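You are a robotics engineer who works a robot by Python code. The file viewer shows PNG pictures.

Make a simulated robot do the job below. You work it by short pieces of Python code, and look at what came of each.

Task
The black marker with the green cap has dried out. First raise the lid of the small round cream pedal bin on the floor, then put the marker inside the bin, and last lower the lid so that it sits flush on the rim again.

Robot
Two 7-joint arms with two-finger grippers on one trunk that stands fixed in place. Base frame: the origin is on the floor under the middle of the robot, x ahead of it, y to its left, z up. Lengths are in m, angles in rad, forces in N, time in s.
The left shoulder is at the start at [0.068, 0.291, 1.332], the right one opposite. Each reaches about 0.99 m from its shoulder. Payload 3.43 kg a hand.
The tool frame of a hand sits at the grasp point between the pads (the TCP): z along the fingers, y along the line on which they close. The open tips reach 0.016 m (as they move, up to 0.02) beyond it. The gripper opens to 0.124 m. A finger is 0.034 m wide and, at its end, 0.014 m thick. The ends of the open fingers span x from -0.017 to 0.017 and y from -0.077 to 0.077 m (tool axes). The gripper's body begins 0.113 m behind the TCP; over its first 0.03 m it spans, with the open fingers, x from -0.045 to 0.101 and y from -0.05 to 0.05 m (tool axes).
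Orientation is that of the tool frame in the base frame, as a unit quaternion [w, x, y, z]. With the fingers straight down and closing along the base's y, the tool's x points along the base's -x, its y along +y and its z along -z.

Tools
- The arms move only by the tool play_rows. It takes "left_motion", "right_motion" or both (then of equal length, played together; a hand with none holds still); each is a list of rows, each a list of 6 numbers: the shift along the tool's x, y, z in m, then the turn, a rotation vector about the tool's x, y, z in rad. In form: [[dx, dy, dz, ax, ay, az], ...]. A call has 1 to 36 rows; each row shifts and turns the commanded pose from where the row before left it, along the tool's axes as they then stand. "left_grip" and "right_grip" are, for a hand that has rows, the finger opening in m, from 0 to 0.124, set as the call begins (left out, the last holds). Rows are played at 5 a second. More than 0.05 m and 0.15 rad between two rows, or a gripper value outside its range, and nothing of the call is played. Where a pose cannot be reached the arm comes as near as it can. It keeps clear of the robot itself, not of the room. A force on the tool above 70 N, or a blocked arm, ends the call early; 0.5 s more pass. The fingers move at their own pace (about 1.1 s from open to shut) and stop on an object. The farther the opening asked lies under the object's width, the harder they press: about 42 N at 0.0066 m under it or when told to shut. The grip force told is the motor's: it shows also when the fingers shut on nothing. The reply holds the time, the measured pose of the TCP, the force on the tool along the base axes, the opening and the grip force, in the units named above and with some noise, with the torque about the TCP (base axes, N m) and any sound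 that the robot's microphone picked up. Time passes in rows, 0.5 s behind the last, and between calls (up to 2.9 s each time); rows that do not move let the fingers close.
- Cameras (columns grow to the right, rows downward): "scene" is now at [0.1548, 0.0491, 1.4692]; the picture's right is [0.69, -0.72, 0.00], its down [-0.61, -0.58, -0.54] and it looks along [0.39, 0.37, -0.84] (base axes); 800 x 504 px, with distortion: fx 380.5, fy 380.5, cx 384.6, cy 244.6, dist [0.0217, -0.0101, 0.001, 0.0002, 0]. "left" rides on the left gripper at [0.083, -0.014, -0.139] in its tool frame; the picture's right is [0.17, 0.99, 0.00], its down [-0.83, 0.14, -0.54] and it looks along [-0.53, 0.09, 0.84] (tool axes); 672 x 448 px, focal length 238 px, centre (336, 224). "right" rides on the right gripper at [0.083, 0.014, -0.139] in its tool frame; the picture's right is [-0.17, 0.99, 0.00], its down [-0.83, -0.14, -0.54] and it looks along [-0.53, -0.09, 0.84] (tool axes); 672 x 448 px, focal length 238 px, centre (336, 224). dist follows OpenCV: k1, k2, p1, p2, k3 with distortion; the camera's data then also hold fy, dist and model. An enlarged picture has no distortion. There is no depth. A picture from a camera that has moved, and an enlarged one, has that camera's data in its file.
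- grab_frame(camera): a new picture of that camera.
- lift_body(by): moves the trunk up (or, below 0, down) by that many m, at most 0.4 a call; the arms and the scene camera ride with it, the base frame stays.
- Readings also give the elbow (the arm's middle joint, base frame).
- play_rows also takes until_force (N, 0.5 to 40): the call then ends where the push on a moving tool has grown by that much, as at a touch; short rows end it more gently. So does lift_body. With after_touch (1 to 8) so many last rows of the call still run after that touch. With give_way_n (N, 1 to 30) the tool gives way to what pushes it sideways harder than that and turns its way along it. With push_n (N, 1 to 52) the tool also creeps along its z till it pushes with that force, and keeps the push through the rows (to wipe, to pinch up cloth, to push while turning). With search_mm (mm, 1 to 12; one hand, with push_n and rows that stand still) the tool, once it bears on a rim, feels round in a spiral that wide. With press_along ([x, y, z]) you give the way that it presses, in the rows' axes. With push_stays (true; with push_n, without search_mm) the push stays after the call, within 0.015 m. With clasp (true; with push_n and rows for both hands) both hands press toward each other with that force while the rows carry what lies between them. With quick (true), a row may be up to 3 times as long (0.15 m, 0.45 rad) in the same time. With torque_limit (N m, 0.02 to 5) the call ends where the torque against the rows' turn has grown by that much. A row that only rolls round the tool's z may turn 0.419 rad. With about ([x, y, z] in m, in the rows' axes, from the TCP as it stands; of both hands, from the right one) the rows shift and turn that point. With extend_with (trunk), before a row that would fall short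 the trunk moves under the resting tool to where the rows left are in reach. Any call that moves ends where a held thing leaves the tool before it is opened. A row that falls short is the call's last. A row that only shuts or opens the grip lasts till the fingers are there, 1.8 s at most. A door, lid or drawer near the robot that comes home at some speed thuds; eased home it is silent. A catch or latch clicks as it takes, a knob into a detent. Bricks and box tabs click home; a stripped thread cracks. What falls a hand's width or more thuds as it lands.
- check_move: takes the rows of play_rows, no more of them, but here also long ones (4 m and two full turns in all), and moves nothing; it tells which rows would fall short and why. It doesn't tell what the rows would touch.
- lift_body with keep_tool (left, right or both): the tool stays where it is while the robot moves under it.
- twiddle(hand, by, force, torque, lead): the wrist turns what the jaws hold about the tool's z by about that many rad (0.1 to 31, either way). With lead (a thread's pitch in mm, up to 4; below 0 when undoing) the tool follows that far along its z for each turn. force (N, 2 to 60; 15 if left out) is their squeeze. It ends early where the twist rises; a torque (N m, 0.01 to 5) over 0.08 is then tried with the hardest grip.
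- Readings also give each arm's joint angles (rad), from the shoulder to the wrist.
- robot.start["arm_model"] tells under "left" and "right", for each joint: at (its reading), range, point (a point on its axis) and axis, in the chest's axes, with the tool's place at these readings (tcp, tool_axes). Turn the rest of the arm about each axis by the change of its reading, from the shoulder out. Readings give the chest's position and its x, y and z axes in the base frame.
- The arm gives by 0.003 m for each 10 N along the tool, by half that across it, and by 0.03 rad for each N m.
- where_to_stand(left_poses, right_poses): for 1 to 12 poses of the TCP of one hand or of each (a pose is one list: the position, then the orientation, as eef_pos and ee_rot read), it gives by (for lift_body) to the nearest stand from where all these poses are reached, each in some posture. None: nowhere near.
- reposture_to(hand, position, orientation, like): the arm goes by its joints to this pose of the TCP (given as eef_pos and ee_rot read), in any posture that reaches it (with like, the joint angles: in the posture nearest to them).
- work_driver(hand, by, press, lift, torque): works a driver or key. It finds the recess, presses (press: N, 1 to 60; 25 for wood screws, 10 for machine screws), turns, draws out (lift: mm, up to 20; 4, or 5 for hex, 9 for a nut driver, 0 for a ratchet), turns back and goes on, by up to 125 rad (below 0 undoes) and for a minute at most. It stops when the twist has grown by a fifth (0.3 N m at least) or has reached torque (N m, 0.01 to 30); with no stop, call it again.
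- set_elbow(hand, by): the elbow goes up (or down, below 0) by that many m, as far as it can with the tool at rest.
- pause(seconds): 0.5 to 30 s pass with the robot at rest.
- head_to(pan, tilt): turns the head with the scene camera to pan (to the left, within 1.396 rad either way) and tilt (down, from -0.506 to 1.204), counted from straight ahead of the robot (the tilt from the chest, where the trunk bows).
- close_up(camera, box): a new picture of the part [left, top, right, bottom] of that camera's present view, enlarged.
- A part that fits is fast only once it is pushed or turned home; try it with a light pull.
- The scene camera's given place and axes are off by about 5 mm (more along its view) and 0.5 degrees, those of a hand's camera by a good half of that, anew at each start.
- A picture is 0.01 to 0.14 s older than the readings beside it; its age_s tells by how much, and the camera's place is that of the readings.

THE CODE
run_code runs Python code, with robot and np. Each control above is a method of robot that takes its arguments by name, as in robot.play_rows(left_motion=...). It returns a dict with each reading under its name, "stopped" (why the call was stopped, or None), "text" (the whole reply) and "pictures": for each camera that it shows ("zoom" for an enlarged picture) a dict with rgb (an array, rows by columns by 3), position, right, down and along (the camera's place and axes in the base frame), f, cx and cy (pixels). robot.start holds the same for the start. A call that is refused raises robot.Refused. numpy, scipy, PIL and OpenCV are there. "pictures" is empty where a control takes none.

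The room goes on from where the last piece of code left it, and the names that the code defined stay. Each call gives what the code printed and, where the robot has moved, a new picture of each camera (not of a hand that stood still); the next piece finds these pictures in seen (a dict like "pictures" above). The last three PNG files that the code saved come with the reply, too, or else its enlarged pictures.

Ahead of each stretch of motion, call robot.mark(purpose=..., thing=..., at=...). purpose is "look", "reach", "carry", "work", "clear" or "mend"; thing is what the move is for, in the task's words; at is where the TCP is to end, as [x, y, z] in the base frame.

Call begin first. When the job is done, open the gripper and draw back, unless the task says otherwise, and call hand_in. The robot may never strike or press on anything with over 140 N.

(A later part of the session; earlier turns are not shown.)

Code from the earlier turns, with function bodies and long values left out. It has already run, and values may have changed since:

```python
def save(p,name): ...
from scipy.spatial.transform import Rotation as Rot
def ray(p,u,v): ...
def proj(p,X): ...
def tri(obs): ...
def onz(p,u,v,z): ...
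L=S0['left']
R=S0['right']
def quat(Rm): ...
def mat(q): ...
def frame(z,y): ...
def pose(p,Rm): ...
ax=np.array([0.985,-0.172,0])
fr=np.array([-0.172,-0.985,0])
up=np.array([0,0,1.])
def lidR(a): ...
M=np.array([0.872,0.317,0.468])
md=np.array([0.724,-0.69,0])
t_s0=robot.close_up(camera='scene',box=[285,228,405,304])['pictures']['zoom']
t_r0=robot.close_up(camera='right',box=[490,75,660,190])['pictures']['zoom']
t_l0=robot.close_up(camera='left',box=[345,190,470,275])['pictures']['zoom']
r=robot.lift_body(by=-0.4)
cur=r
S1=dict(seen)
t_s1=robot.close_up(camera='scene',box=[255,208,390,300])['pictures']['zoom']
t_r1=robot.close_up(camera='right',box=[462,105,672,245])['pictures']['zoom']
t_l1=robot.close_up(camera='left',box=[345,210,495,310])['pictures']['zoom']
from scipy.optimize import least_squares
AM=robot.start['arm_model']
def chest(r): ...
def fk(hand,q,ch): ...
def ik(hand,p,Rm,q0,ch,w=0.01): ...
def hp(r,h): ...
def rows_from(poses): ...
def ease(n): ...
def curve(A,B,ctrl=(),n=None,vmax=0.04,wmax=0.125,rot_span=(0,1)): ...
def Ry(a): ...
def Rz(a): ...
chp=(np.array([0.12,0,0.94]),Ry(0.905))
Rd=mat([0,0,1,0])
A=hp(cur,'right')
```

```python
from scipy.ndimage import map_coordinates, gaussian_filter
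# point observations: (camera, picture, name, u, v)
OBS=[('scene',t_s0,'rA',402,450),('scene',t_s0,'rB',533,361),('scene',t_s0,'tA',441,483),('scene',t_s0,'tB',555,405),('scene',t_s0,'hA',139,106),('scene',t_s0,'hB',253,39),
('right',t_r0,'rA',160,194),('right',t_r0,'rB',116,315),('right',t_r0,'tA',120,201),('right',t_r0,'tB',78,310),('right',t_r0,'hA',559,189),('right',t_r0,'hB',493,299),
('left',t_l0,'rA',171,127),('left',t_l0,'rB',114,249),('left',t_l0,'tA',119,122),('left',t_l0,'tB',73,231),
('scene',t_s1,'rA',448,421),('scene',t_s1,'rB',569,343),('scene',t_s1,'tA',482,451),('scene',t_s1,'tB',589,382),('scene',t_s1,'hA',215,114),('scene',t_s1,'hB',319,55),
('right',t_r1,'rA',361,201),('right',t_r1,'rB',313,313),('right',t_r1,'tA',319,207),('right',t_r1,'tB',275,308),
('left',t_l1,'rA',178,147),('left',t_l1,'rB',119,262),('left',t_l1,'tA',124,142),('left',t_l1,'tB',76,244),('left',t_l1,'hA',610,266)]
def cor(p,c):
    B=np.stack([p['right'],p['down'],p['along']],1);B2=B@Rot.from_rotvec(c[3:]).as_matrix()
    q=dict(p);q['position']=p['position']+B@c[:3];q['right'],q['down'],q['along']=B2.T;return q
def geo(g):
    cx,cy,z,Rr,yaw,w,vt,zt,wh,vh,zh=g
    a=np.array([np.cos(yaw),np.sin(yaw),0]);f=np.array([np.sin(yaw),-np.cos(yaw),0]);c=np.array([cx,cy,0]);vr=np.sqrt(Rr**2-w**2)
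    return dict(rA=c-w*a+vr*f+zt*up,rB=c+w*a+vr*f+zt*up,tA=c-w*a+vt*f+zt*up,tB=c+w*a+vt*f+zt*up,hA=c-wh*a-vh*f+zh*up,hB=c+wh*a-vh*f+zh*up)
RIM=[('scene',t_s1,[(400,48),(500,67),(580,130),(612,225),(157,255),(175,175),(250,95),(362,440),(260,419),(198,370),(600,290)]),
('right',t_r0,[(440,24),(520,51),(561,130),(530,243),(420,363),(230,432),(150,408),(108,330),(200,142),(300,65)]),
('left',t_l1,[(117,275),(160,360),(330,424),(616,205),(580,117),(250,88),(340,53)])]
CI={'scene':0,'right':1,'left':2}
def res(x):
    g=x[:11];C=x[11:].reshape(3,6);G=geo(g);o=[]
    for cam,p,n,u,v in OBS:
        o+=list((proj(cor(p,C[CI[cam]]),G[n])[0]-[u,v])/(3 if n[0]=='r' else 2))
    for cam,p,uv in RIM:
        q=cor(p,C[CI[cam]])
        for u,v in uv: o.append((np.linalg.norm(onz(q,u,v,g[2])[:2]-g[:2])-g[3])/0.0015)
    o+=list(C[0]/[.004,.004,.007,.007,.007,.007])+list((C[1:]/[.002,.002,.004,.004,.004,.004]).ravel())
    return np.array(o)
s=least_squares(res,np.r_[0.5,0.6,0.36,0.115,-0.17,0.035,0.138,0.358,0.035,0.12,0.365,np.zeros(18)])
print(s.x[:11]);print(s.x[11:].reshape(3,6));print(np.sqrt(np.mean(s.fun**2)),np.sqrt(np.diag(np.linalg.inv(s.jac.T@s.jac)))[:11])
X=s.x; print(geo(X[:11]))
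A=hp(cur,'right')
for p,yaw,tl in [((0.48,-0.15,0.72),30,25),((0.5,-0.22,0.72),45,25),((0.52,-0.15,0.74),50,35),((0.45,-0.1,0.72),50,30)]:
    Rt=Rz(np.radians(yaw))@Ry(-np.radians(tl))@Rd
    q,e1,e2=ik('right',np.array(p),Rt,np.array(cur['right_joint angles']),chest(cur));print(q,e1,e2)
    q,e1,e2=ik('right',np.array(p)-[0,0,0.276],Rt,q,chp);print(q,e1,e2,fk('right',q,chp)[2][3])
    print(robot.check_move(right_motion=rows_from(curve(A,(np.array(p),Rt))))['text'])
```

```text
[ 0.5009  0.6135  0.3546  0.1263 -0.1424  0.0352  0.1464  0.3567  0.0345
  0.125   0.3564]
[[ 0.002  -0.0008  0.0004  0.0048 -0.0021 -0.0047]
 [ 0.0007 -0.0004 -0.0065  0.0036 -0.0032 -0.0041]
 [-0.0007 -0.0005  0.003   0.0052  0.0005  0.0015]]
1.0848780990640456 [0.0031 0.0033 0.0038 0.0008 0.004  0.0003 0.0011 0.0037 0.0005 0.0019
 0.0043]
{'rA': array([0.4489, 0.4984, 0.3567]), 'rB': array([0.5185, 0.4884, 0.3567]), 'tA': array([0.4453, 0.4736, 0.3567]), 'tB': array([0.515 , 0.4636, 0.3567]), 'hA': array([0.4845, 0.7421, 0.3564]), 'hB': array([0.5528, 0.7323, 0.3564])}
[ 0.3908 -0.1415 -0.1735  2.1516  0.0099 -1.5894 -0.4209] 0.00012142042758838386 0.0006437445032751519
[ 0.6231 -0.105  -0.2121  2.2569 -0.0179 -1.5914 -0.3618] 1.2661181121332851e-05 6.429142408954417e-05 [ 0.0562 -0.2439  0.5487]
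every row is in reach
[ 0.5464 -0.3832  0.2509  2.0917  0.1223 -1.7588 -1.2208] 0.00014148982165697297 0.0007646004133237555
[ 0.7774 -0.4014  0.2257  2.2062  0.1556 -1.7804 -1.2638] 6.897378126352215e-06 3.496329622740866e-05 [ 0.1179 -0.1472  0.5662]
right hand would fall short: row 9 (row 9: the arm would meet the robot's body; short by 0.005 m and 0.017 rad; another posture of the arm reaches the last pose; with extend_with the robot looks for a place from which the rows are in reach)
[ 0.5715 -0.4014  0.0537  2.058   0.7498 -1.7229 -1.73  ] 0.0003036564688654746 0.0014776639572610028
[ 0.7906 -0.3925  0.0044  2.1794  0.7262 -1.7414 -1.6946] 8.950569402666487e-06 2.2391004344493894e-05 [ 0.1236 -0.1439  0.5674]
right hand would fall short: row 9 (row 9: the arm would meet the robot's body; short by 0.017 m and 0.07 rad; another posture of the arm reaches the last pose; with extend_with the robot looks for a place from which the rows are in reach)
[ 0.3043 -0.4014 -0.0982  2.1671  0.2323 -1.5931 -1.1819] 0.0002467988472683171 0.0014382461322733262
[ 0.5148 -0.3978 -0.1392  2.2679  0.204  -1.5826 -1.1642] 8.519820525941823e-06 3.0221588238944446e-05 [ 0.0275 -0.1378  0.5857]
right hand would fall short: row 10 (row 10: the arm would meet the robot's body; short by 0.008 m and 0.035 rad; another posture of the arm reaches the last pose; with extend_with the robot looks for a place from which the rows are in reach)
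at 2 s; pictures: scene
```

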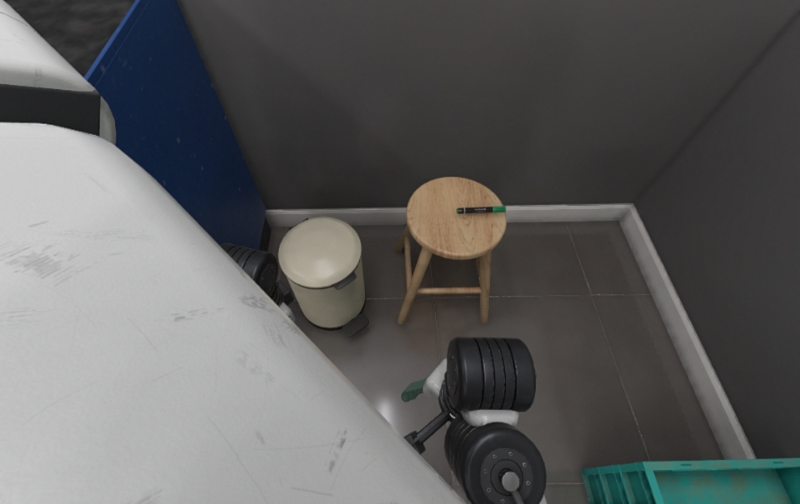

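```python
def setbin(g):
    global ax,fr,C0,RL,VT,ZT
    ax=np.array([np.cos(g[4]),np.sin(g[4]),0]);fr=np.array([np.sin(g[4]),-np.cos(g[4]),0]);C0=np.array([g[0],g[1],0]);RL=g[3];VT=g[6];ZT=g[7]
setbin(X[:11])
def follow(hand,ps,q,ch,every=1,verbose=True):
    for i,(p,Rm) in enumerate(ps):
        q,e1,e2=ik(hand,p,Rm,q,ch)
        if verbose and (i%every==0 or i==len(ps)-1 or e1>0.003):
            pts=fk(hand,q,ch)[2];print(i,np.round(q,2),round(e1,3),round(e2,3),'elb',np.round(pts[3],2),'wr',np.round(pts[5],2))
    return q
A=hp(cur,'right')
for p,yaw,tl,roll in [((0.46,-0.10,0.70),25,30,40),((0.46,-0.14,0.70),15,30,50),((0.48,-0.08,0.72),25,40,40)]:
    Rt=Rz(np.radians(yaw))@Ry(-np.radians(tl))@Rz(np.radians(roll))@Rd
    ps=curve(A,(np.array(p),Rt))
    q=follow('right',ps,np.array(cur['right_joint angles']),chest(cur),100)
    q,e1,e2=ik('right',np.array(p)-[0,0,0.276],Rt,q,chp);print(q,e1,e2,fk('right',q,chp)[2][3])
    print(robot.check_move(right_motion=rows_from(ps))['text'])
H=C0-fr*0.122+up*0.355
A=hp(cur,'left')
for yaw in (30,45,60):
    t=np.radians(yaw); zt_=ax*np.cos(t)-fr*np.sin(t)
    R0=frame(zt_,up); print('yaw',yaw,'tool x',R0[:,0])
    G=C0+fr*0.147-ax*0.015+up*0.355
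    pre=G-0.08*zt_
    ps=curve(A,(pre+[0,0,0.276],R0))
    print(len(ps),robot.check_move(left_motion=rows_from(ps))['text'])
    q=follow('left',ps,np.array(cur['left_joint angles']),chest(cur),8)
    q=follow('left',[(pre,R0)]+[(H+lidR(a)@(G-H),lidR(a)@R0) for a in np.radians(np.arange(0,111,10))],q,chp,3)
```

```text
0 [ 0.64 -0.1  -0.94  1.84  0.14 -2.01  0.81] 0.0 0.001 elb [ 0.13 -0.23  0.83] wr [0.34 0.04 0.93]
14 [ 0.46  0.21 -0.5   2.13 -0.37 -1.39 -0.2 ] 0.0 0.0 elb [ 0.08 -0.36  0.83] wr [ 0.35 -0.15  0.91]
[ 0.8071  0.37   -0.6776  2.2217 -0.2904 -1.4008 -0.0484] 7.903847261124758e-05 0.000445241512783784 [ 0.1214 -0.4113  0.5576]
every row is in reach
0 [ 0.64 -0.1  -0.94  1.84  0.14 -2.01  0.81] 0.0 0.001 elb [ 0.13 -0.23  0.83] wr [0.34 0.04 0.93]
14 [ 0.52  0.38 -0.61  2.16 -0.3  -1.4  -0.09] 0.0 0.0 elb [ 0.1  -0.42  0.84] wr [ 0.34 -0.17  0.91]
[ 0.915   0.542  -0.8129  2.2562 -0.2906 -1.427   0.1279] 0.00010562319941965038 0.0005862935857061438 [ 0.1578 -0.4694  0.5828]
every row is in reach
0 [ 0.64 -0.1  -0.94  1.84  0.14 -2.01  0.81] 0.0 0.001 elb [ 0.13 -0.23  0.83] wr [0.34 0.04 0.93]
15 [ 1.01  0.62 -1.27  2.14 -0.09 -1.22  0.37] 0.0 0.0 elb [ 0.24 -0.49  0.91] wr [ 0.34 -0.15  0.91]
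[ 1.4955  0.6439 -1.6477  2.223   0.4246 -1.2827  0.1511] 0.00025545153358397205 0.0013472761400752083 [ 0.3123 -0.4963  0.6513]
every row is in reach
yaw 30 tool x [-0.372   0.9282  0.    ]
21 left hand would fall short: row 14, 15, 16, 17, 18, 19 (row 14: joint 3, 6 at its end (1 is at the shoulder); short by 0.011 m and 0.122 rad; another posture of the arm reaches the last pose; with extend_with the robot looks for a place from which the rows are in reach)
0 [-0.01 -0.13  0.23  2.27  0.25 -1.67 -0.51] 0.0 0.0 elb [-0.09  0.25  0.87] wr [0.24 0.36 0.87]
8 [ 0.96  0.99 -1.54  2.2  -0.66 -1.64  1.78] 0.0 0.0 elb [0.18 0.6  0.99] wr [0.2  0.29 0.83]
14 [ 1.47  0.56 -2.57  1.84 -0.28 -2.01  1.81] 0.013 0.036 elb [0.34 0.48 0.98] wr [0.17 0.3  0.72]
15 [ 1.45  0.54 -2.57  1.76 -0.36 -2.01  1.84] 0.024 0.061 elb [0.34 0.47 0.97] wr [0.18 0.31 0.7 ]
16 [ 1.43  0.51 -2.57  1.67 -0.42 -2.01  1.87] 0.034 0.082 elb [0.33 0.47 0.96] wr [0.19 0.32 0.68]
17 [ 1.41  0.49 -2.57  1.57 -0.48 -2.01  1.9 ] 0.044 0.096 elb [0.33 0.46 0.95] wr [0.2  0.33 0.66]
18 [ 1.38  0.46 -2.57  1.48 -0.53 -2.01  1.92] 0.052 0.103 elb [0.33 0.45 0.94] wr [0.2  0.34 0.64]
19 [ 1.35  0.43 -2.57  1.39 -0.57 -2.01  1.95] 0.059 0.104 elb [0.32 0.44 0.93] wr [0.21 0.35 0.62]
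20 [ 1.32  0.41 -2.57  1.31 -0.6  -2.01  1.98] 0.064 0.1 elb [0.32 0.43 0.92] wr [0.21 0.35 0.6 ]
0 [ 1.6   0.42 -2.57  1.3  -0.58 -2.01  1.98] 0.088 0.132 elb [0.34 0.43 0.63] wr [0.22 0.35 0.31]
1 [ 1.71  0.46 -2.57  1.34 -0.7  -2.01  2.07] 0.044 0.078 elb [0.37 0.45 0.66] wr [0.27 0.38 0.34]
2 [ 1.91  0.61 -2.57  1.69 -0.78 -2.01  2.17] 0.042 0.122 elb [0.39 0.5  0.73] wr [0.28 0.38 0.43]
3 [ 2.06  0.75 -2.57  1.95 -0.93 -2.01  2.33] 0.033 0.124 elb [0.39 0.54 0.78] wr [0.28 0.39 0.5 ]
4 [ 2.19  0.9  -2.57  2.13 -1.17 -2.01  2.58] 0.023 0.102 elb [0.37 0.58 0.83] wr [0.28 0.42 0.57]
5 [ 2.3   1.03 -2.57  2.24 -1.47 -2.01  2.89] 0.016 0.079 elb [0.34 0.61 0.86] wr [0.27 0.45 0.62]
6 [ 2.36  1.11 -2.57  2.32 -1.47 -2.01  2.97] 0.036 0.134 elb [0.32 0.63 0.88] wr [0.27 0.45 0.64]
7 [ 2.45  1.19 -2.57  2.4  -1.47 -1.97  3.  ] 0.07 0.241 elb [0.29 0.64 0.89] wr [0.26 0.45 0.67]
8 [ 2.61  1.26 -2.57  2.49 -1.47 -1.81  3.  ] 0.106 0.364 elb [0.27 0.65 0.92] wr [0.28 0.44 0.71]
9 [ 2.79  1.31 -2.57  2.51 -1.47 -1.62  3.  ] 0.135 0.51 elb [0.25 0.66 0.93] wr [0.3  0.45 0.73]
10 [ 2.92  1.4  -2.49  2.51 -1.47 -1.4   3.  ] 0.166 0.645 elb [0.22 0.67 0.94] wr [0.32 0.45 0.76]
12 [ 2.97  1.79 -2.42  1.08 -0.33  0.88  1.44] 0.0 0.0 elb [0.09 0.67 0.87] wr [0.31 0.9  0.72]
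yaw 45 tool x [-0.5996  0.8003  0.    ]
20 left hand would fall short: row 12, 13, 14, 15, 16, 17, 18 (row 12: joint 6 at its end (1 is at the shoulder); short by 0.003 m and 0.035 rad; another posture of the arm reaches the last pose; with extend_with the robot looks for a place from which the rows are in reach)
0 [-0.01 -0.13  0.23  2.27  0.25 -1.67 -0.51] 0.0 0.0 elb [-0.09  0.25  0.87] wr [0.24 0.36 0.87]
8 [ 0.7   0.91 -1.2   2.16 -0.56 -1.74  1.52] 0.0 0.0 elb [0.14 0.58 0.95] wr [0.22 0.27 0.83]
12 [ 1.35  0.67 -2.25  1.92 -0.09 -2.01  1.51] 0.003 0.009 elb [0.3  0.51 0.97] wr [0.21 0.24 0.75]
13 [ 1.41  0.6  -2.38  1.84 -0.   -2.01  1.48] 0.014 0.036 elb [0.32 0.49 0.97] wr [0.21 0.25 0.72]
14 [ 1.42  0.55 -2.44  1.76 -0.   -2.01  1.47] 0.023 0.058 elb [0.33 0.48 0.97] wr [0.22 0.26 0.7 ]
15 [ 1.42  0.51 -2.49  1.68 -0.   -2.01  1.46] 0.032 0.075 elb [0.33 0.46 0.96] wr [0.22 0.27 0.68]
16 [ 1.42  0.47 -2.53  1.59 -0.   -2.01  1.46] 0.04 0.085 elb [0.34 0.45 0.95] wr [0.23 0.28 0.66]
17 [ 1.4   0.44 -2.56  1.51 -0.   -2.01  1.45] 0.047 0.089 elb [0.34 0.44 0.95] wr [0.23 0.29 0.64]
18 [ 1.38  0.42 -2.57  1.44 -0.03 -2.01  1.46] 0.052 0.089 elb [0.33 0.43 0.94] wr [0.24 0.29 0.62]
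19 [ 1.36  0.4  -2.57  1.37 -0.06 -2.01  1.47] 0.056 0.085 elb [0.33 0.42 0.93] wr [0.24 0.3  0.61]
0 [ 1.66  0.42 -2.57  1.4  -0.08 -2.01  1.52] 0.078 0.124 elb [0.36 0.43 0.64] wr [0.25 0.3  0.33]
1 [ 1.75  0.48 -2.57  1.43 -0.16 -2.01  1.57] 0.033 0.056 elb [0.37 0.45 0.67] wr [0.29 0.34 0.35]
2 [ 1.93  0.63 -2.57  1.77 -0.29 -2.01  1.72] 0.027 0.068 elb [0.39 0.5  0.73] wr [0.29 0.34 0.43]
3 [ 2.07  0.77 -2.57  2.02 -0.45 -2.01  1.89] 0.012 0.036 elb [0.39 0.55 0.79] wr [0.28 0.36 0.51]
6 [ 2.54  1.14 -2.57  2.41 -1.47 -1.67  2.84] 0.022 0.075 elb [0.31 0.63 0.91] wr [0.29 0.44 0.68]
7 [ 2.71  1.22 -2.57  2.49 -1.47 -1.51  2.84] 0.058 0.199 elb [0.28 0.65 0.93] wr [0.3  0.44 0.72]
9 [ 2.9   2.08 -2.01  1.96 -0.79 -0.12  1.15] 0.0 0.0 elb [-0.01  0.64  0.84] wr [0.32 0.68 0.79]
12 [ 2.79  1.61 -2.23  0.92 -0.73  0.91  1.24] 0.0 0.0 elb [0.15 0.68 0.91] wr [0.35 0.91 0.77]
yaw 60 tool x [-0.7863  0.6178  0.    ]
19 left hand would fall short: row 11, 12, 13, 14, 15, 16, 17 (row 11: joint 6 at its end (1 is at the shoulder); short by 0.01 m and 0.087 rad; another posture of the arm reaches the last pose; with extend_with the robot looks for a place from which the rows are in reach)
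0 [-0.01 -0.13  0.23  2.27  0.25 -1.67 -0.51] 0.0 0.0 elb [-0.09  0.25  0.87] wr [0.24 0.36 0.87]
8 [ 0.6   0.8  -1.03  2.11 -0.47 -1.85  1.33] 0.0 0.0 elb [0.12 0.55 0.92] wr [0.25 0.24 0.82]
11 [ 1.18  0.71 -1.89  1.89 -0.02 -2.01  1.29] 0.009 0.024 elb [0.26 0.52 0.95] wr [0.25 0.22 0.76]
12 [ 1.24  0.66 -2.    1.81 -0.   -2.01  1.29] 0.02 0.051 elb [0.28 0.51 0.95] wr [0.26 0.22 0.73]
13 [ 1.27  0.61 -2.08  1.71 -0.   -2.01  1.29] 0.03 0.072 elb [0.29 0.49 0.94] wr [0.27 0.23 0.71]
14 [ 1.29  0.56 -2.14  1.61 -0.   -2.01  1.29] 0.04 0.086 elb [0.3  0.47 0.94] wr [0.27 0.23 0.68]
15 [ 1.29  0.51 -2.18  1.5  -0.   -2.01  1.28] 0.048 0.091 elb [0.31 0.46 0.93] wr [0.28 0.23 0.66]
16 [ 1.29  0.46 -2.22  1.4  -0.   -2.01  1.28] 0.055 0.088 elb [0.31 0.44 0.92] wr [0.29 0.24 0.63]
17 [ 1.27  0.42 -2.24  1.3  -0.   -2.01  1.27] 0.06 0.079 elb [0.31 0.42 0.92] wr [0.29 0.24 0.61]
18 [ 1.25  0.38 -2.26  1.22 -0.   -2.01  1.26] 0.063 0.068 elb [0.31 0.41 0.91] wr [0.3  0.24 0.6 ]
0 [ 1.56  0.41 -2.28  1.25 -0.   -2.01  1.31] 0.086 0.102 elb [0.34 0.42 0.62] wr [0.31 0.25 0.31]
1 [ 1.67  0.52 -2.33  1.36 -0.   -2.01  1.31] 0.04 0.06 elb [0.36 0.46 0.66] wr [0.33 0.3  0.34]
2 [ 1.86  0.69 -2.38  1.75 -0.   -2.01  1.35] 0.03 0.074 elb [0.37 0.52 0.73] wr [0.33 0.31 0.44]
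3 [ 2.02  0.82 -2.43  2.03 -0.   -2.01  1.39] 0.01 0.029 elb [0.37 0.56 0.78] wr [0.32 0.32 0.52]
6 [ 2.66  1.45 -2.33  2.4  -1.08 -1.24  2.03] 0.001 0.003 elb [0.2  0.67 0.91] wr [0.34 0.45 0.72]
9 [ 2.88  1.89 -1.92  1.93 -1.1  -0.2   1.37] 0.0 0.0 elb [0.05 0.67 0.88] wr [0.37 0.67 0.83]
12 [ 2.74  1.34 -2.38  0.62 -1.01  1.07  1.05] 0.0 0.001 elb [0.25 0.66 0.93] wr [0.41 0.92 0.81]
at 2 s; pictures: scene
```

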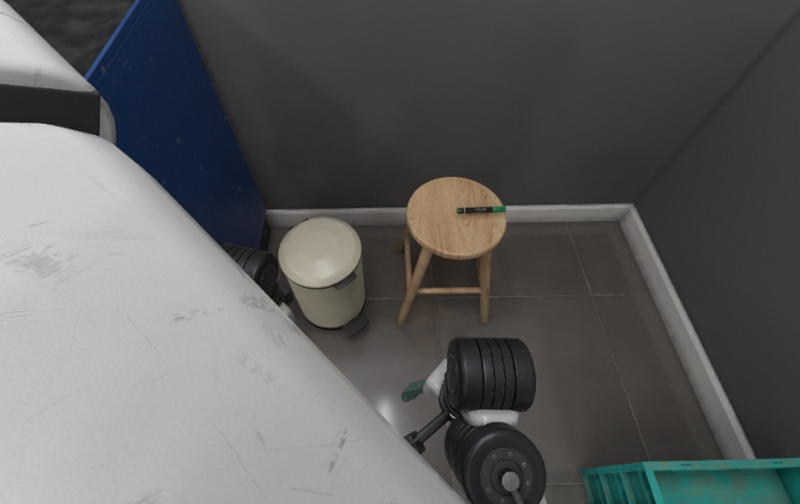

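```python
qn=np.array([0.5,0.3,0.0,1.5,0.0,0.0,1.0])
for s_ in (1,-1):
  for yaw in (15,30,45,60):
    t=np.radians(yaw); zt_=ax*np.cos(t)-fr*np.sin(t)
    R0=frame(zt_,up*s_); print('s',s_,'yaw',yaw)
    G=C0+fr*0.147-ax*0.015+up*0.355
    pre=G-0.08*zt_
    q0=qn.copy();q0[6]=1.3*s_
    q,e1,e2=ik('left',pre,R0,q0,chp)
    q=follow('left',[(pre,R0)]+[(H+lidR(a)@(G-H),lidR(a)@R0) for a in np.radians(np.arange(0,111,10))],q,chp,3)
```

```text
s 1 yaw 15
0 [ 0.29  0.48 -0.44  1.4   0.95  0.58 -0.79] 0.0 0.0 elb [-0.05  0.46  0.62] wr [0.14 0.43 0.36]
3 [ 0.22  0.72 -0.33  1.82  0.78  0.19 -0.57] 0.0 0.0 elb [-0.03  0.54  0.68] wr [0.22 0.46 0.47]
6 [-0.24  1.04  0.17  2.08  0.65 -0.    0.21] 0.0 0.0 elb [-0.03  0.63  0.82] wr [0.24 0.56 0.61]
9 [-0.48  1.06  0.77  1.83  0.25  0.3   1.04] 0.0 0.0 elb [-0.03  0.64  0.87] wr [0.26 0.71 0.68]
12 [0.03 1.21 0.49 1.11 0.03 0.88 1.57] 0.0 0.0 elb [0.06 0.66 0.82] wr [0.29 0.88 0.67]
s 1 yaw 30
0 [ 0.32  0.29 -0.41  1.45  1.03  0.46 -0.94] 0.0 0.0 elb [-0.05  0.39  0.6 ] wr [0.16 0.35 0.36]
3 [ 0.25  0.53 -0.29  1.94  0.83 -0.05 -0.8 ] 0.0 0.0 elb [-0.05  0.48  0.64] wr [0.24 0.4  0.49]
6 [-0.22  0.98  0.28  2.26  0.48 -0.42  0.14] 0.0 0.0 elb [-0.04  0.62  0.81] wr [0.26 0.52 0.65]
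9 [-0.5   1.03  1.03  1.94 -0.21  0.09  1.06] 0.0 0.0 elb [-0.04  0.64  0.88] wr [0.28 0.7  0.74]
12 [-0.23  1.36  0.73  1.09 -0.26  0.89  1.49] 0.0 0.0 elb [0.09 0.67 0.88] wr [0.31 0.9  0.72]
s 1 yaw 45
0 [ 0.41  0.08 -0.38  1.42  1.16  0.4  -1.04] 0.0 0.0 elb [-0.02  0.31  0.57] wr [0.21 0.28 0.36]
3 [ 0.34  0.31 -0.28  2.    0.95 -0.21 -1.08] 0.0 0.0 elb [-0.04  0.4   0.6 ] wr [0.27 0.35 0.51]
6 [-0.06  0.96  0.28  2.37  0.32 -0.88  0.14] 0.0 0.001 elb [-0.02  0.61  0.78] wr [0.29 0.48 0.69]
9 [-0.33  1.08  1.17  1.97 -0.73 -0.1   1.17] 0.0 0.0 elb [-0.01  0.64  0.86] wr [0.32 0.68 0.79]
12 [-0.44  1.53  0.99  0.93 -0.71  0.92  1.25] 0.0 0.0 elb [0.15 0.68 0.91] wr [0.35 0.91 0.77]
s 1 yaw 60
0 [ 0.56 -0.12 -0.3   1.29  1.32  0.39 -1.09] 0.0 0.0 elb [0.03 0.24 0.56] wr [0.26 0.21 0.36]
3 [ 0.48  0.09 -0.25  1.98  1.13 -0.27 -1.38] 0.0 0.0 elb [0.   0.32 0.56] wr [0.32 0.31 0.52]
6 [ 0.53  0.6  -0.03  2.4   1.17 -1.37 -1.14] 0.001 0.002 elb [0.05 0.51 0.62] wr [0.34 0.45 0.72]
9 [ 1.46  0.14  1.15  1.98  0.03 -2.01 -1.39] 0.014 0.04 elb [0.34 0.37 0.61] wr [0.38 0.67 0.81]
10 [ 1.56  0.3   1.21  1.69  0.   -2.01 -1.35] 0.033 0.076 elb [0.36 0.43 0.65] wr [0.4  0.75 0.81]
11 [ 1.66  0.53  1.22  1.27  0.   -2.01 -1.3 ] 0.04 0.049 elb [0.36 0.51 0.7 ] wr [0.41 0.85 0.81]
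12 [ 1.76  0.77  1.22  0.82  0.   -2.01 -1.26] 0.012 0.002 elb [0.33 0.58 0.76] wr [0.41 0.93 0.8 ]
s -1 yaw 15
0 [ 0.96  0.16  0.5   0.03  1.47  2.   -3.  ] 0.053 0.165 elb [0.18 0.37 0.55] wr [0.14 0.47 0.27]
1 [ 0.99  0.19 -0.46  0.03  1.47  1.05 -3.  ] 0.058 0.12 elb [0.2  0.35 0.55] wr [0.23 0.48 0.29]
2 [ 1.03  0.18 -0.21  0.03  1.47  1.29 -2.92] 0.086 0.189 elb [0.21 0.35 0.55] wr [0.24 0.48 0.29]
3 [ 1.04  0.24 -0.2   0.03  1.47  1.35 -2.68] 0.117 0.258 elb [0.22 0.37 0.56] wr [0.25 0.52 0.3 ]
4 [ 1.06  0.33 -0.24  0.03  1.47  1.38 -2.41] 0.142 0.312 elb [0.22 0.41 0.57] wr [0.25 0.58 0.33]
5 [ 1.08  0.45 -0.32  0.03  1.47  1.38 -2.1 ] 0.158 0.347 elb [0.22 0.45 0.58] wr [0.26 0.65 0.37]
6 [ 1.1   0.59 -0.43  0.03  1.47  1.38 -1.76] 0.162 0.358 elb [0.22 0.49 0.61] wr [0.27 0.72 0.42]
7 [ 1.13  0.73 -0.55  0.03  1.47  1.38 -1.43] 0.155 0.343 elb [0.23 0.53 0.64] wr [0.28 0.78 0.49]
8 [ 1.17  0.85 -0.66  0.03  1.47  1.37 -1.13] 0.138 0.304 elb [0.23 0.57 0.67] wr [0.29 0.83 0.55]
9 [ 1.19  0.94 -0.76  0.03  1.47  1.34 -0.86] 0.112 0.246 elb [0.22 0.59 0.7 ] wr [0.29 0.86 0.6 ]
10 [ 1.21  1.   -0.87  0.03  1.47  1.28 -0.62] 0.08 0.176 elb [0.22 0.6  0.71] wr [0.29 0.88 0.64]
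11 [ 1.21  1.05 -0.98  0.03  1.47  1.18 -0.42] 0.044 0.098 elb [0.21 0.61 0.72] wr [0.29 0.89 0.66]
12 [ 1.19  1.08 -1.11  0.03  1.47  1.04 -0.23] 0.007 0.016 elb [0.2  0.62 0.73] wr [0.29 0.89 0.66]
s -1 yaw 30
0 [ 0.94  0.21 -2.57  0.03  1.47 -1.4  -2.86] 0.088 0.068 elb [0.12 0.35 0.54] wr [0.19 0.36 0.26]
1 [ 1.02  0.25 -2.45  0.03  1.47 -1.24 -2.86] 0.058 0.127 elb [0.15 0.37 0.55] wr [0.25 0.39 0.27]
2 [ 1.02  0.27 -2.41  0.03  1.47 -1.18 -2.69] 0.1 0.22 elb [0.15 0.37 0.55] wr [0.26 0.41 0.27]
3 [ 1.03  0.32 -2.33  0.03  1.47 -1.05 -2.49] 0.14 0.307 elb [0.16 0.39 0.55] wr [0.26 0.45 0.28]
4 [ 1.03  0.42 -2.23  0.03  1.47 -0.85 -2.23] 0.174 0.379 elb [0.16 0.42 0.56] wr [0.27 0.51 0.3 ]
5 [ 1.04  0.57 -2.16  0.03  1.47 -0.6  -1.89] 0.198 0.428 elb [0.16 0.48 0.59] wr [0.27 0.61 0.35]
6 [ 1.09  0.79 -2.29  0.03  1.47 -0.46 -1.44] 0.205 0.443 elb [0.17 0.55 0.64] wr [0.28 0.72 0.43]
7 [ 1.24  0.98 -2.57  0.03  1.47 -0.39 -1.  ] 0.198 0.405 elb [0.18 0.6  0.7 ] wr [0.31 0.81 0.53]
8 [ 1.38  1.1  -2.57  0.03  1.47 -0.12 -0.69] 0.18 0.321 elb [0.2  0.63 0.74] wr [0.33 0.85 0.61]
9 [ 1.31  1.11 -1.57  0.03  1.47  0.89 -0.61] 0.133 0.291 elb [0.21 0.62 0.74] wr [0.33 0.88 0.67]
10 [ 1.35  1.15 -1.53  0.03  1.47  1.02 -0.42] 0.093 0.203 elb [0.21 0.63 0.76] wr [0.33 0.9  0.7 ]
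11 [ 1.36  1.17 -1.5   0.03  1.47  1.07 -0.25] 0.05 0.109 elb [0.21 0.63 0.76] wr [0.32 0.9  0.72]
12 [ 1.34  1.17 -1.47  0.03  1.47  1.07 -0.1 ] 0.006 0.012 elb [0.21 0.63 0.76] wr [0.31 0.91 0.72]
s -1 yaw 45
0 [ 0.99  0.09 -2.57  0.03  1.47 -1.65 -3.  ] 0.076 0.102 elb [0.14 0.31 0.54] wr [0.23 0.28 0.26]
1 [ 1.04  0.14 -2.22  0.03  1.47 -1.29 -3.  ] 0.056 0.132 elb [0.17 0.32 0.54] wr [0.28 0.33 0.27]
2 [ 1.05  0.12 -1.97  0.03  1.47 -1.05 -2.94] 0.106 0.232 elb [0.18 0.31 0.54] wr [0.3  0.33 0.27]
3 [ 1.06  0.11 -1.61  0.03  1.47 -0.67 -2.85] 0.154 0.333 elb [0.19 0.3  0.54] wr [0.31 0.35 0.28]
4 [ 1.06  0.12 -1.11  0.03  1.47 -0.1  -2.76] 0.191 0.453 elb [0.21 0.31 0.55] wr [0.31 0.4  0.28]
5 [ 1.    0.31 -1.3   0.03  1.47 -0.09 -2.35] 0.214 0.584 elb [0.18 0.38 0.55] wr [0.27 0.51 0.3 ]
6 [ 1.    0.79 -1.89  0.03  1.47 -0.09 -1.48] 0.222 0.641 elb [0.15 0.54 0.63] wr [0.25 0.74 0.44]
7 [ 1.4   1.12 -2.57  0.03  1.47  0.07 -0.75] 0.21 0.564 elb [0.2  0.63 0.75] wr [0.33 0.86 0.62]
8 [ 1.63  1.18 -2.57  0.03  1.47  0.45 -0.47] 0.181 0.448 elb [0.22 0.64 0.79] wr [0.37 0.88 0.71]
9 [ 1.76  1.21 -2.57  0.03  1.47  0.65 -0.29] 0.143 0.322 elb [0.23 0.64 0.8 ] wr [0.39 0.89 0.75]
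10 [ 1.74  1.22 -2.29  0.03  1.47  0.92 -0.18] 0.097 0.212 elb [0.23 0.64 0.8 ] wr [0.38 0.9  0.77]
11 [ 1.67  1.23 -2.04  0.03  1.47  1.1  -0.09] 0.048 0.105 elb [0.23 0.64 0.8 ] wr [0.37 0.91 0.78]
12 [ 1.64  1.26 -2.01  0.1   1.46  1.08 -0.01] 0.0 0.0 elb [0.22 0.65 0.81] wr [0.35 0.91 0.77]
s -1 yaw 60
0 [ 1.56  0.41 -2.28  1.25 -0.   -2.01 -1.83] 0.086 0.102 elb [0.34 0.42 0.62] wr [0.31 0.25 0.31]
1 [ 1.67  0.52 -2.33  1.36 -0.   -2.01 -1.83] 0.04 0.06 elb [0.36 0.46 0.66] wr [0.33 0.3  0.34]
2 [ 1.86  0.69 -2.38  1.75 -0.   -2.01 -1.79] 0.03 0.074 elb [0.37 0.52 0.73] wr [0.33 0.31 0.44]
3 [ 2.02  0.82 -2.43  2.03 -0.   -2.01 -1.76] 0.01 0.029 elb [0.37 0.56 0.78] wr [0.32 0.32 0.52]
6 [ 2.66  1.45 -2.33  2.4  -1.08 -1.24 -1.11] 0.001 0.003 elb [0.2  0.67 0.91] wr [0.34 0.45 0.72]
9 [ 2.88  1.89 -1.92  1.93 -1.1  -0.2  -1.77] 0.0 0.0 elb [0.05 0.67 0.88] wr [0.37 0.67 0.83]
12 [ 2.74  1.34 -2.38  0.62 -1.01  1.07 -2.09] 0.0 0.001 elb [0.25 0.66 0.93] wr [0.41 0.92 0.81]
at 2 s; pictures: none, as the robot has not moved
```

```python
CC={k:X[11:].reshape(3,6)[i] for k,i in CI.items()}
L1=cor(S1['left'],CC['left']);R1=cor(S1['right'],CC['right']);SC1=cor(S1['scene'],CC['scene'])
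print('cab blue corner',tri([(L1,477,129),(R1,621,33),(cor(L,CC['left']),457,122),(cor(R,CC['right']),583,5)]))
print('plinth',onz(L1,462,129,0),onz(R1,585,48,0),onz(L1,510,232,0))
CAB=np.array([0.243,0.74]);cs=np.array([0.69,0.724]);cf=np.array([-0.724,0.69])
def dcab(p):
    d=np.array(p[:2])-CAB;return np.hypot(min(d@cs,0),min(d@cf,0))
def clear(q,ch):
    t,_,pts=fk('left',q,ch);P=list(pts[1:])+[t]
    return min(dcab(a+(b-a)*s) for a,b in zip(P[:-1],P[1:]) for s in np.linspace(0,1,8))
def chest_at(d): return (np.array([0.05+0.215*d-0.1*d*d,0,1.3404-0.99*d]),Ry(0.425+1.2*d))
def forkR(a,psi,th):
    d=np.cos(th)*(ax*np.cos(psi)-fr*np.sin(psi))-np.sin(th)*up
    return frame(d,lidR(a)@up)
def show(ps,q,ch,every=2):
    for i,(p,Rm) in enumerate(ps):
        q,e1,e2=ik('left',p,Rm,q,ch)
        if i%every==0 or e1>0.003 or i==len(ps)-1:
            pts=fk('left',q,ch)[2];print(i,np.round(q,2),round(e1,3),'elb',np.round(pts[3],2),'wr',np.round(pts[5],2),'cab',round(clear(q,ch),3))
    return q
for d in (0.40,0.45):
  ch=chest_at(d)
  for (p0,p1,t0,t1) in [(35,50,5,50),(40,55,10,45)]:
    print('d',d,p0,p1,t0,t1)
    G=C0+fr*0.147-ax*0.012+up*0.355
    ps=[]
    for a in np.arange(0,106,5):
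        Rm=forkR(np.radians(a),np.radians(p0+(p1-p0)*a/100),np.radians(t0+(t1-t0)*a/100))
        ps.append((H+lidR(np.radians(a))@(G-H),Rm))
    print('gamma',[round(np.degrees(np.arcsin(Rm[:,2]@(lidR(np.radians(5*i))@up)))) for i,(p,Rm) in enumerate(ps)])
    q=show(ps,np.array([0.35,0.2,-0.4,1.45,1.05,0.4,-1.0]),ch,4)
  for ta,tb in [(25,0),(25,10),(30,15),(20,15)]:
    zz=-up+md*np.tan(np.radians(ta))+np.array([0.69,0.724,0])*np.tan(np.radians(tb))
    print('marker',ta,tb,end=' ');show([(M,frame(zz,np.cross(md,zz)))],np.array([1.3,0.1,0,1.0,0,-1.0,0.6]),ch)
```

```text
cab blue corner (array([0.2208, 0.7221, 0.1258]), [np.float64(0.0011797313392803862), np.float64(0.0002454858518118246), np.float64(0.0009504794753921233), np.float64(0.0018329320612261155)])
plinth [0.2387 0.7506 0.    ] [0.2358 0.7539 0.    ] [0.5657 1.1037 0.    ]
d 0.4 35 50 5 50
gamma [-5, -4, -3, -2, -1, 0, 2, 3, 5, 7, 9, 12, 14, 17, 20, 22, 25, 29, 32, 35, 38, 41]
0 [ 0.45  0.3  -0.36  1.49  0.94  0.22 -1.03] 0.0 elb [-0.01  0.39  0.58] wr [0.25 0.36 0.38] cab 0.343
4 [ 0.31  0.39 -0.28  1.99  0.88 -0.2  -0.98] 0.0 elb [-0.04  0.43  0.61] wr [0.26 0.37 0.51] cab 0.334
8 [ 0.28  0.5  -0.1   2.29  0.84 -0.66 -0.82] 0.0 elb [-0.04  0.47  0.64] wr [0.29 0.41 0.62] cab 0.302
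12 [ 0.11  0.9   0.27  2.37  0.35 -1.09  0.1 ] 0.0 elb [-0.01  0.6   0.74] wr [0.32 0.48 0.72] cab 0.226
16 [-0.03  1.15  0.86  2.19 -0.9  -0.89  1.39] 0.0 elb [0.04 0.65 0.83] wr [0.36 0.57 0.78] cab 0.122
20 [ 0.02  1.27  0.94  1.84 -1.05 -0.61  1.47] 0.0 elb [0.08 0.67 0.86] wr [0.4  0.68 0.81] cab 0.061
21 [ 0.03  1.31  0.92  1.74 -1.05 -0.54  1.46] 0.0 elb [0.09 0.67 0.87] wr [0.41 0.7  0.81] cab 0.046
d 0.4 40 55 10 45
gamma [-10, -8, -7, -5, -3, -1, 1, 4, 6, 9, 12, 15, 18, 21, 24, 27, 30, 34, 37, 40, 44, 47]
0 [ 0.44  0.27 -0.35  1.58  0.95  0.07 -1.1 ] 0.0 elb [-0.01  0.38  0.58] wr [0.26 0.34 0.4 ] cab 0.349
4 [ 0.34  0.32 -0.27  2.02  0.93 -0.29 -1.09] 0.0 elb [-0.04  0.4   0.6 ] wr [0.28 0.35 0.52] cab 0.339
8 [ 0.36  0.39 -0.11  2.29  0.94 -0.7  -1.03] 0.0 elb [-0.03  0.43  0.61] wr [0.3  0.39 0.63] cab 0.308
12 [ 0.36  0.62  0.15  2.37  0.71 -1.14 -0.56] 0.0 elb [-0.    0.52  0.65] wr [0.33 0.47 0.71] cab 0.264
16 [ 0.57  0.76  0.74  2.2  -1.28 -1.13  1.14] 0.0 elb [0.07 0.57 0.67] wr [0.36 0.56 0.77] cab 0.149
20 [ 0.68  0.9   0.77  1.86 -1.34 -0.99  1.21] 0.0 elb [0.11 0.61 0.71] wr [0.39 0.66 0.79] cab 0.081
21 [ 0.71  0.93  0.76  1.76 -1.32 -0.96  1.18] 0.0 elb [0.11 0.61 0.72] wr [0.4  0.68 0.79] cab 0.068
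marker 25 0 0 [ 1.89  0.18  0.19  0.49 -0.79 -1.13 -0.25] 0.0 elb [0.46 0.36 0.75] wr [0.8  0.39 0.69] cab 0.415
marker 25 10 0 [ 1.76  0.21 -0.02  0.78 -0.85 -1.07 -0.05] 0.0 elb [0.44 0.37 0.7 ] wr [0.77 0.36 0.69] cab 0.407
marker 30 15 0 [ 1.67  0.26 -0.1   0.94 -0.84 -0.95  0.  ] 0.0 elb [0.41 0.39 0.68] wr [0.75 0.36 0.67] cab 0.39
marker 20 15 0 [ 1.74  0.2  -0.12  0.86 -0.74 -1.15 -0.07] 0.0 elb [0.43 0.36 0.7 ] wr [0.77 0.33 0.69] cab 0.41
d 0.45 35 50 5 50
gamma [-5, -4, -3, -2, -1, 0, 2, 3, 5, 7, 9, 12, 14, 17, 20, 22, 25, 29, 32, 35, 38, 41]
0 [ 0.42  0.35 -0.36  1.71  0.94  0.13 -1.11] 0.0 elb [-0.02  0.41  0.55] wr [0.25 0.36 0.38] cab 0.343
4 [ 0.32  0.43 -0.26  2.16  0.92 -0.29 -1.07] 0.0 elb [-0.05  0.44  0.58] wr [0.26 0.37 0.51] cab 0.334
8 [ 0.33  0.54 -0.08  2.43  0.93 -0.78 -0.93] 0.0 elb [-0.03  0.49  0.59] wr [0.29 0.41 0.62] cab 0.302
12 [-0.28  1.17  0.69  2.46  0.07 -1.17  0.66] 0.001 elb [0.02 0.65 0.81] wr [0.32 0.48 0.72] cab 0.184
16 [-0.35  1.25  1.29  2.26 -1.03 -0.79  1.63] 0.0 elb [0.05 0.67 0.85] wr [0.36 0.57 0.78] cab 0.121
20 [-0.32  1.33  1.36  1.89 -1.12 -0.52  1.59] 0.0 elb [0.08 0.67 0.85] wr [0.4  0.68 0.81] cab 0.062
21 [-0.32  1.36  1.36  1.78 -1.12 -0.47  1.56] 0.0 elb [0.09 0.67 0.86] wr [0.41 0.7  0.81] cab 0.048
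d 0.45 40 55 10 45
gamma [-10, -8, -7, -5, -3, -1, 1, 4, 6, 9, 12, 15, 18, 21, 24, 27, 30, 34, 37, 40, 44, 47]
0 [ 0.43  0.31 -0.35  1.79  0.96 -0.02 -1.2 ] 0.0 elb [-0.03  0.4   0.55] wr [0.26 0.34 0.4 ] cab 0.349
4 [ 0.37  0.34 -0.26  2.19  0.97 -0.37 -1.2 ] 0.0 elb [-0.04  0.41  0.56] wr [0.28 0.35 0.52] cab 0.339
8 [ 0.44  0.38 -0.09  2.44  1.04 -0.81 -1.21] 0.0 elb [-0.01  0.43  0.55] wr [0.3  0.39 0.63] cab 0.308
12 [ 0.55  0.64  0.09  2.47  1.14 -1.29 -1.03] 0.001 elb [0.04 0.52 0.58] wr [0.33 0.46 0.71] cab 0.264
16 [ 0.88  0.58  0.36  2.27  1.35 -1.66 -1.47] 0.0 elb [0.14 0.51 0.56] wr [0.36 0.56 0.77] cab 0.214
20 [ 1.14  0.61  0.52  1.92  1.34 -1.77 -1.62] 0.0 elb [0.22 0.52 0.58] wr [0.39 0.66 0.79] cab 0.166
21 [ 1.22  0.6   0.55  1.82  1.33 -1.76 -1.66] 0.0 elb [0.24 0.52 0.59] wr [0.4  0.68 0.79] cab 0.153
marker 25 0 0 [ 1.95  0.17  0.26  0.63 -0.99 -1.27 -0.06] 0.0 elb [0.47 0.36 0.7 ] wr [0.8  0.39 0.69] cab 0.417
marker 25 10 0 [ 1.83  0.18  0.1   0.9  -1.   -1.23  0.04] 0.0 elb [0.45 0.36 0.66] wr [0.77 0.36 0.69] cab 0.414
marker 30 15 0 [ 1.75  0.24 -0.01  1.04 -1.   -1.08  0.11] 0.0 elb [0.42 0.38 0.64] wr [0.75 0.36 0.67] cab 0.396
marker 20 15 0 [ 1.8   0.16  0.02  0.98 -0.85 -1.32 -0.05] 0.0 elb [0.44 0.35 0.65] wr [0.77 0.33 0.69] cab 0.419
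at 2 s; pictures: none, as the robot has not moved
```

```python
CAB=np.array([0.221,0.722])
ch=chest_at(0.40)
for (p0,p1,t0,t1) in [(40,65,5,58),(42,72,5,58),(45,78,5,60)]:
    print(p0,p1,t0,t1)
    G=C0+fr*0.147-ax*0.010+up*0.355
    ps=[]
    for a in np.arange(0,111,5):
        Rm=forkR(np.radians(a),np.radians(p0+(p1-p0)*a/100),np.radians(t0+(t1-t0)*a/100))
        ps.append((H+lidR(np.radians(a))@(G-H),Rm))
    print('gamma',[round(np.degrees(np.arcsin(Rm[:,2]@(lidR(np.radians(5*i))@up)))) for i,(p,Rm) in enumerate(ps)])
    q=show(ps,np.array([0.35,0.2,-0.4,1.45,1.05,0.4,-1.0]),ch,4)
R0=forkR(0,np.radians(42),np.radians(5));pre=G-0.075*R0[:,2]
qa=np.array(cur['left_joint angles'])
qb,e1,e2=ik('left',pre+[0,0,0.276],R0,np.array([0.1,0.15,-0.2,1.45,1.05,0.3,-1.0]),chest(cur));print(qb,e1,e2)
def jpath(hand,A,B,qa,qb,ch,n):
    out=[];Fa=fk(hand,qa,ch);Fb=fk(hand,qb,ch)
    ra=Rot.from_matrix(A[1]@Fa[1].T).as_rotvec();rb=Rot.from_matrix(B[1]@Fb[1].T).as_rotvec()
    for s in ease(n):
        p,Rm,_=fk(hand,qa+(qb-qa)*s,ch)
        out.append((p+(1-s)*(A[0]-Fa[0])+s*(B[0]-Fb[0]),(Rot.from_rotvec((1-s)*ra+s*rb)*Rot.from_matrix(Rm)).as_matrix()))
    return out
psL=jpath('left',hp(cur,'left'),(pre+[0,0,0.276],R0),qa,qb,chest(cur),20)
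rwL=rows_from(psL);print(np.linalg.norm(np.array(rwL)[:,:3],axis=1).max(),np.linalg.norm(np.array(rwL)[:,3:],axis=1).max())
print(np.array([p for p,_ in psL])[::4])
q=show(psL,qa,chest(cur),5)
Rt=Rz(np.radians(25))@Ry(-np.radians(30))@Rz(np.radians(40))@Rd
psR=curve(hp(cur,'right'),(np.array([0.46,-0.10,0.70]),Rt),n=20);rwR=rows_from(psR)
print(robot.check_move(left_motion=rwL,right_motion=rwR)['text'])
print(robot.where_to_stand(left_poses=[pose(pre,R0),pose(G,R0)],right_poses=[pose([0.46,-0.1,0.424],Rt)])['text'])
def handcam(p,Rm,hand):
    s=1 if hand=='left' else -1
    return dict(position=p+Rm@[0.083,-0.014*s,-0.139],right=Rm@[0.166*s,0.986,0],down=Rm@[-0.831,0.14*s,-0.538],along=Rm@[-0.531,0.088*s,0.843],f=238.1,cx=336,cy=224)
print(proj(handcam(np.array([0.46,-0.1,0.424]),Rt,'right'),np.array([G,H,H+[0,0.04,0.27],M])))
```

```text
40 65 5 58
gamma [-5, -4, -3, -2, -1, 0, 2, 4, 6, 8, 11, 13, 16, 18, 21, 24, 27, 30, 33, 35, 38, 41, 44]
0 [ 0.47  0.24 -0.35  1.48  0.98  0.2  -1.06] 0.0 elb [0.   0.37 0.57] wr [0.26 0.34 0.38] cab 0.346
4 [ 0.37  0.28 -0.27  1.99  0.96 -0.26 -1.12] 0.0 elb [-0.03  0.39  0.59] wr [0.28 0.34 0.51] cab 0.34
8 [ 0.44  0.29 -0.1   2.3   1.03 -0.75 -1.23] 0.0 elb [-0.01  0.4   0.58] wr [0.32 0.39 0.64] cab 0.314
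12 [ 0.94  0.04  0.34  2.35  1.47 -1.21 -2.16] 0.0 elb [0.18 0.32 0.55] wr [0.35 0.46 0.73] cab 0.277
14 [ 1.62 -0.23  1.01  2.26  1.47 -1.09 -3.  ] 0.006 elb [0.4  0.23 0.65] wr [0.38 0.5  0.76] cab 0.254
15 [ 1.69 -0.18  1.04  2.18  1.47 -1.04 -3.  ] 0.012 elb [0.41 0.25 0.67] wr [0.4  0.52 0.77] cab 0.244
16 [ 1.75 -0.13  1.06  2.09  1.47 -0.98 -3.  ] 0.017 elb [0.43 0.27 0.69] wr [0.41 0.55 0.78] cab 0.232
17 [ 1.82 -0.07  1.09  1.99  1.47 -0.93 -3.  ] 0.02 elb [0.45 0.29 0.7 ] wr [0.43 0.58 0.79] cab 0.22
18 [ 1.88 -0.    1.12  1.88  1.47 -0.87 -3.  ] 0.021 elb [0.46 0.32 0.72] wr [0.44 0.61 0.8 ] cab 0.207
19 [ 1.94  0.07  1.15  1.76  1.47 -0.82 -3.  ] 0.021 elb [0.47 0.35 0.75] wr [0.45 0.64 0.81] cab 0.192
20 [ 2.    0.15  1.18  1.64  1.47 -0.77 -3.  ] 0.019 elb [0.47 0.38 0.77] wr [0.46 0.67 0.81] cab 0.177
21 [ 2.05  0.23  1.2   1.5   1.47 -0.72 -3.  ] 0.015 elb [0.47 0.41 0.79] wr [0.47 0.7  0.82] cab 0.162
22 [ 2.1   0.31  1.23  1.37  1.47 -0.68 -3.  ] 0.008 elb [0.47 0.44 0.81] wr [0.47 0.73 0.82] cab 0.147
42 72 5 58
gamma [-5, -4, -3, -2, 0, 1, 3, 5, 7, 10, 12, 15, 18, 20, 23, 26, 29, 32, 34, 37, 40, 43, 46]
0 [ 0.49  0.21 -0.34  1.47  1.    0.19 -1.08] 0.0 elb [0.01 0.36 0.57] wr [0.27 0.33 0.38] cab 0.349
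4 [ 0.39  0.24 -0.27  1.98  1.   -0.25 -1.18] 0.0 elb [-0.03  0.37  0.59] wr [0.29 0.33 0.51] cab 0.343
8 [ 0.5   0.21 -0.1   2.29  1.12 -0.73 -1.39] 0.0 elb [0.01 0.37 0.57] wr [0.33 0.37 0.64] cab 0.318
12 [ 1.06 -0.1   0.43  2.34  1.47 -1.08 -2.37] 0.0 elb [0.22 0.27 0.55] wr [0.37 0.45 0.73] cab 0.277
15 [ 1.69 -0.2   0.99  2.18  1.47 -0.94 -3.  ] 0.007 elb [0.41 0.24 0.67] wr [0.41 0.52 0.78] cab 0.242
16 [ 1.75 -0.14  1.02  2.09  1.47 -0.9  -3.  ] 0.012 elb [0.43 0.26 0.69] wr [0.42 0.54 0.79] cab 0.23
17 [ 1.81 -0.08  1.05  1.99  1.47 -0.85 -3.  ] 0.015 elb [0.45 0.29 0.7 ] wr [0.44 0.57 0.79] cab 0.218
18 [ 1.87 -0.01  1.08  1.88  1.47 -0.8  -3.  ] 0.017 elb [0.46 0.31 0.72] wr [0.45 0.6  0.8 ] cab 0.205
19 [ 1.93  0.06  1.11  1.76  1.47 -0.76 -3.  ] 0.017 elb [0.47 0.34 0.74] wr [0.46 0.63 0.81] cab 0.191
20 [ 1.98  0.13  1.13  1.63  1.47 -0.72 -3.  ] 0.015 elb [0.47 0.37 0.76] wr [0.47 0.66 0.81] cab 0.176
21 [ 2.03  0.21  1.16  1.5   1.47 -0.68 -3.  ] 0.012 elb [0.47 0.4  0.78] wr [0.48 0.69 0.82] cab 0.161
22 [ 2.07  0.3   1.18  1.36  1.47 -0.65 -3.  ] 0.006 elb [0.47 0.43 0.8 ] wr [0.48 0.73 0.82] cab 0.147
45 78 5 60
gamma [-5, -4, -3, -2, 0, 2, 4, 6, 8, 10, 13, 15, 18, 21, 23, 26, 29, 31, 34, 37, 39, 42, 44]
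0 [ 0.5   0.17 -0.33  1.46  1.03  0.18 -1.09] 0.0 elb [0.01 0.35 0.57] wr [0.27 0.32 0.38] cab 0.352
4 [ 0.43  0.18 -0.27  1.97  1.05 -0.26 -1.24] 0.0 elb [-0.02  0.35  0.58] wr [0.3  0.32 0.51] cab 0.345
8 [ 0.57  0.12 -0.09  2.27  1.21 -0.71 -1.56] 0.0 elb [0.04 0.33 0.56] wr [0.34 0.36 0.64] cab 0.318
12 [ 1.18 -0.2   0.51  2.32  1.47 -0.97 -2.55] 0.0 elb [0.26 0.23 0.57] wr [0.38 0.44 0.74] cab 0.277
15 [ 1.7  -0.21  0.96  2.15  1.47 -0.84 -3.  ] 0.007 elb [0.42 0.24 0.67] wr [0.42 0.51 0.78] cab 0.242
16 [ 1.76 -0.15  0.99  2.05  1.47 -0.8  -3.  ] 0.012 elb [0.43 0.26 0.69] wr [0.44 0.54 0.79] cab 0.231
17 [ 1.82 -0.08  1.02  1.95  1.47 -0.75 -3.  ] 0.016 elb [0.45 0.29 0.71] wr [0.45 0.57 0.8 ] cab 0.219
18 [ 1.88 -0.02  1.05  1.83  1.47 -0.71 -3.  ] 0.018 elb [0.46 0.31 0.73] wr [0.47 0.6  0.8 ] cab 0.206
19 [ 1.94  0.06  1.09  1.71  1.47 -0.67 -3.  ] 0.019 elb [0.47 0.34 0.75] wr [0.48 0.63 0.81] cab 0.192
20 [ 2.    0.14  1.12  1.57  1.47 -0.64 -3.  ] 0.018 elb [0.47 0.37 0.77] wr [0.49 0.66 0.82] cab 0.177
21 [ 2.05  0.22  1.15  1.42  1.47 -0.6  -3.  ] 0.016 elb [0.47 0.41 0.79] wr [0.5  0.7  0.82] cab 0.162
22 [ 2.1   0.31  1.17  1.27  1.47 -0.57 -3.  ] 0.01 elb [0.47 0.44 0.81] wr [0.5  0.73 0.82] cab 0.147
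[ 0.1009  0.1239 -0.343   1.52    1.0015  0.2581 -1.1542] 9.468751162575283e-06 3.0786345329749476e-05
0.018591163490879574 0.12176116233732354
[[0.2429 0.3601 0.6288]
 [0.2895 0.3719 0.5995]
 [0.3493 0.3985 0.5702]
 [0.3902 0.4291 0.5725]
 [0.4065 0.4382 0.6068]
 [0.4081 0.4278 0.6375]]
0 [-0.01 -0.13  0.23  2.27  0.25 -1.67 -0.51] 0.0 elb [-0.09  0.25  0.87] wr [0.24 0.36 0.87] cab 0.363
5 [-0.01 -0.03  0.11  2.13  0.29 -1.31 -0.48] 0.0 elb [-0.09  0.28  0.87] wr [0.25 0.35 0.83] cab 0.355
10 [ 0.05  0.1  -0.16  1.89  0.7  -0.74 -0.75] 0.0 elb [-0.07  0.33  0.86] wr [0.25 0.32 0.76] cab 0.343
15 [ 0.09  0.13 -0.3   1.65  0.93 -0.14 -1.  ] 0.0 elb [-0.06  0.33  0.85] wr [0.23 0.3  0.69] cab 0.338
20 [ 0.11  0.15 -0.39  1.51  1.05  0.23 -1.13] 0.0 elb [-0.05  0.34  0.85] wr [0.21 0.29 0.66] cab 0.349
every row is in reach
by: -0.3
[[489.1231 332.5634]
 [489.1872 353.4307]
 [499.4323 470.8052]
 [307.8681 340.6062]]
at 2 s; pictures: scene
```

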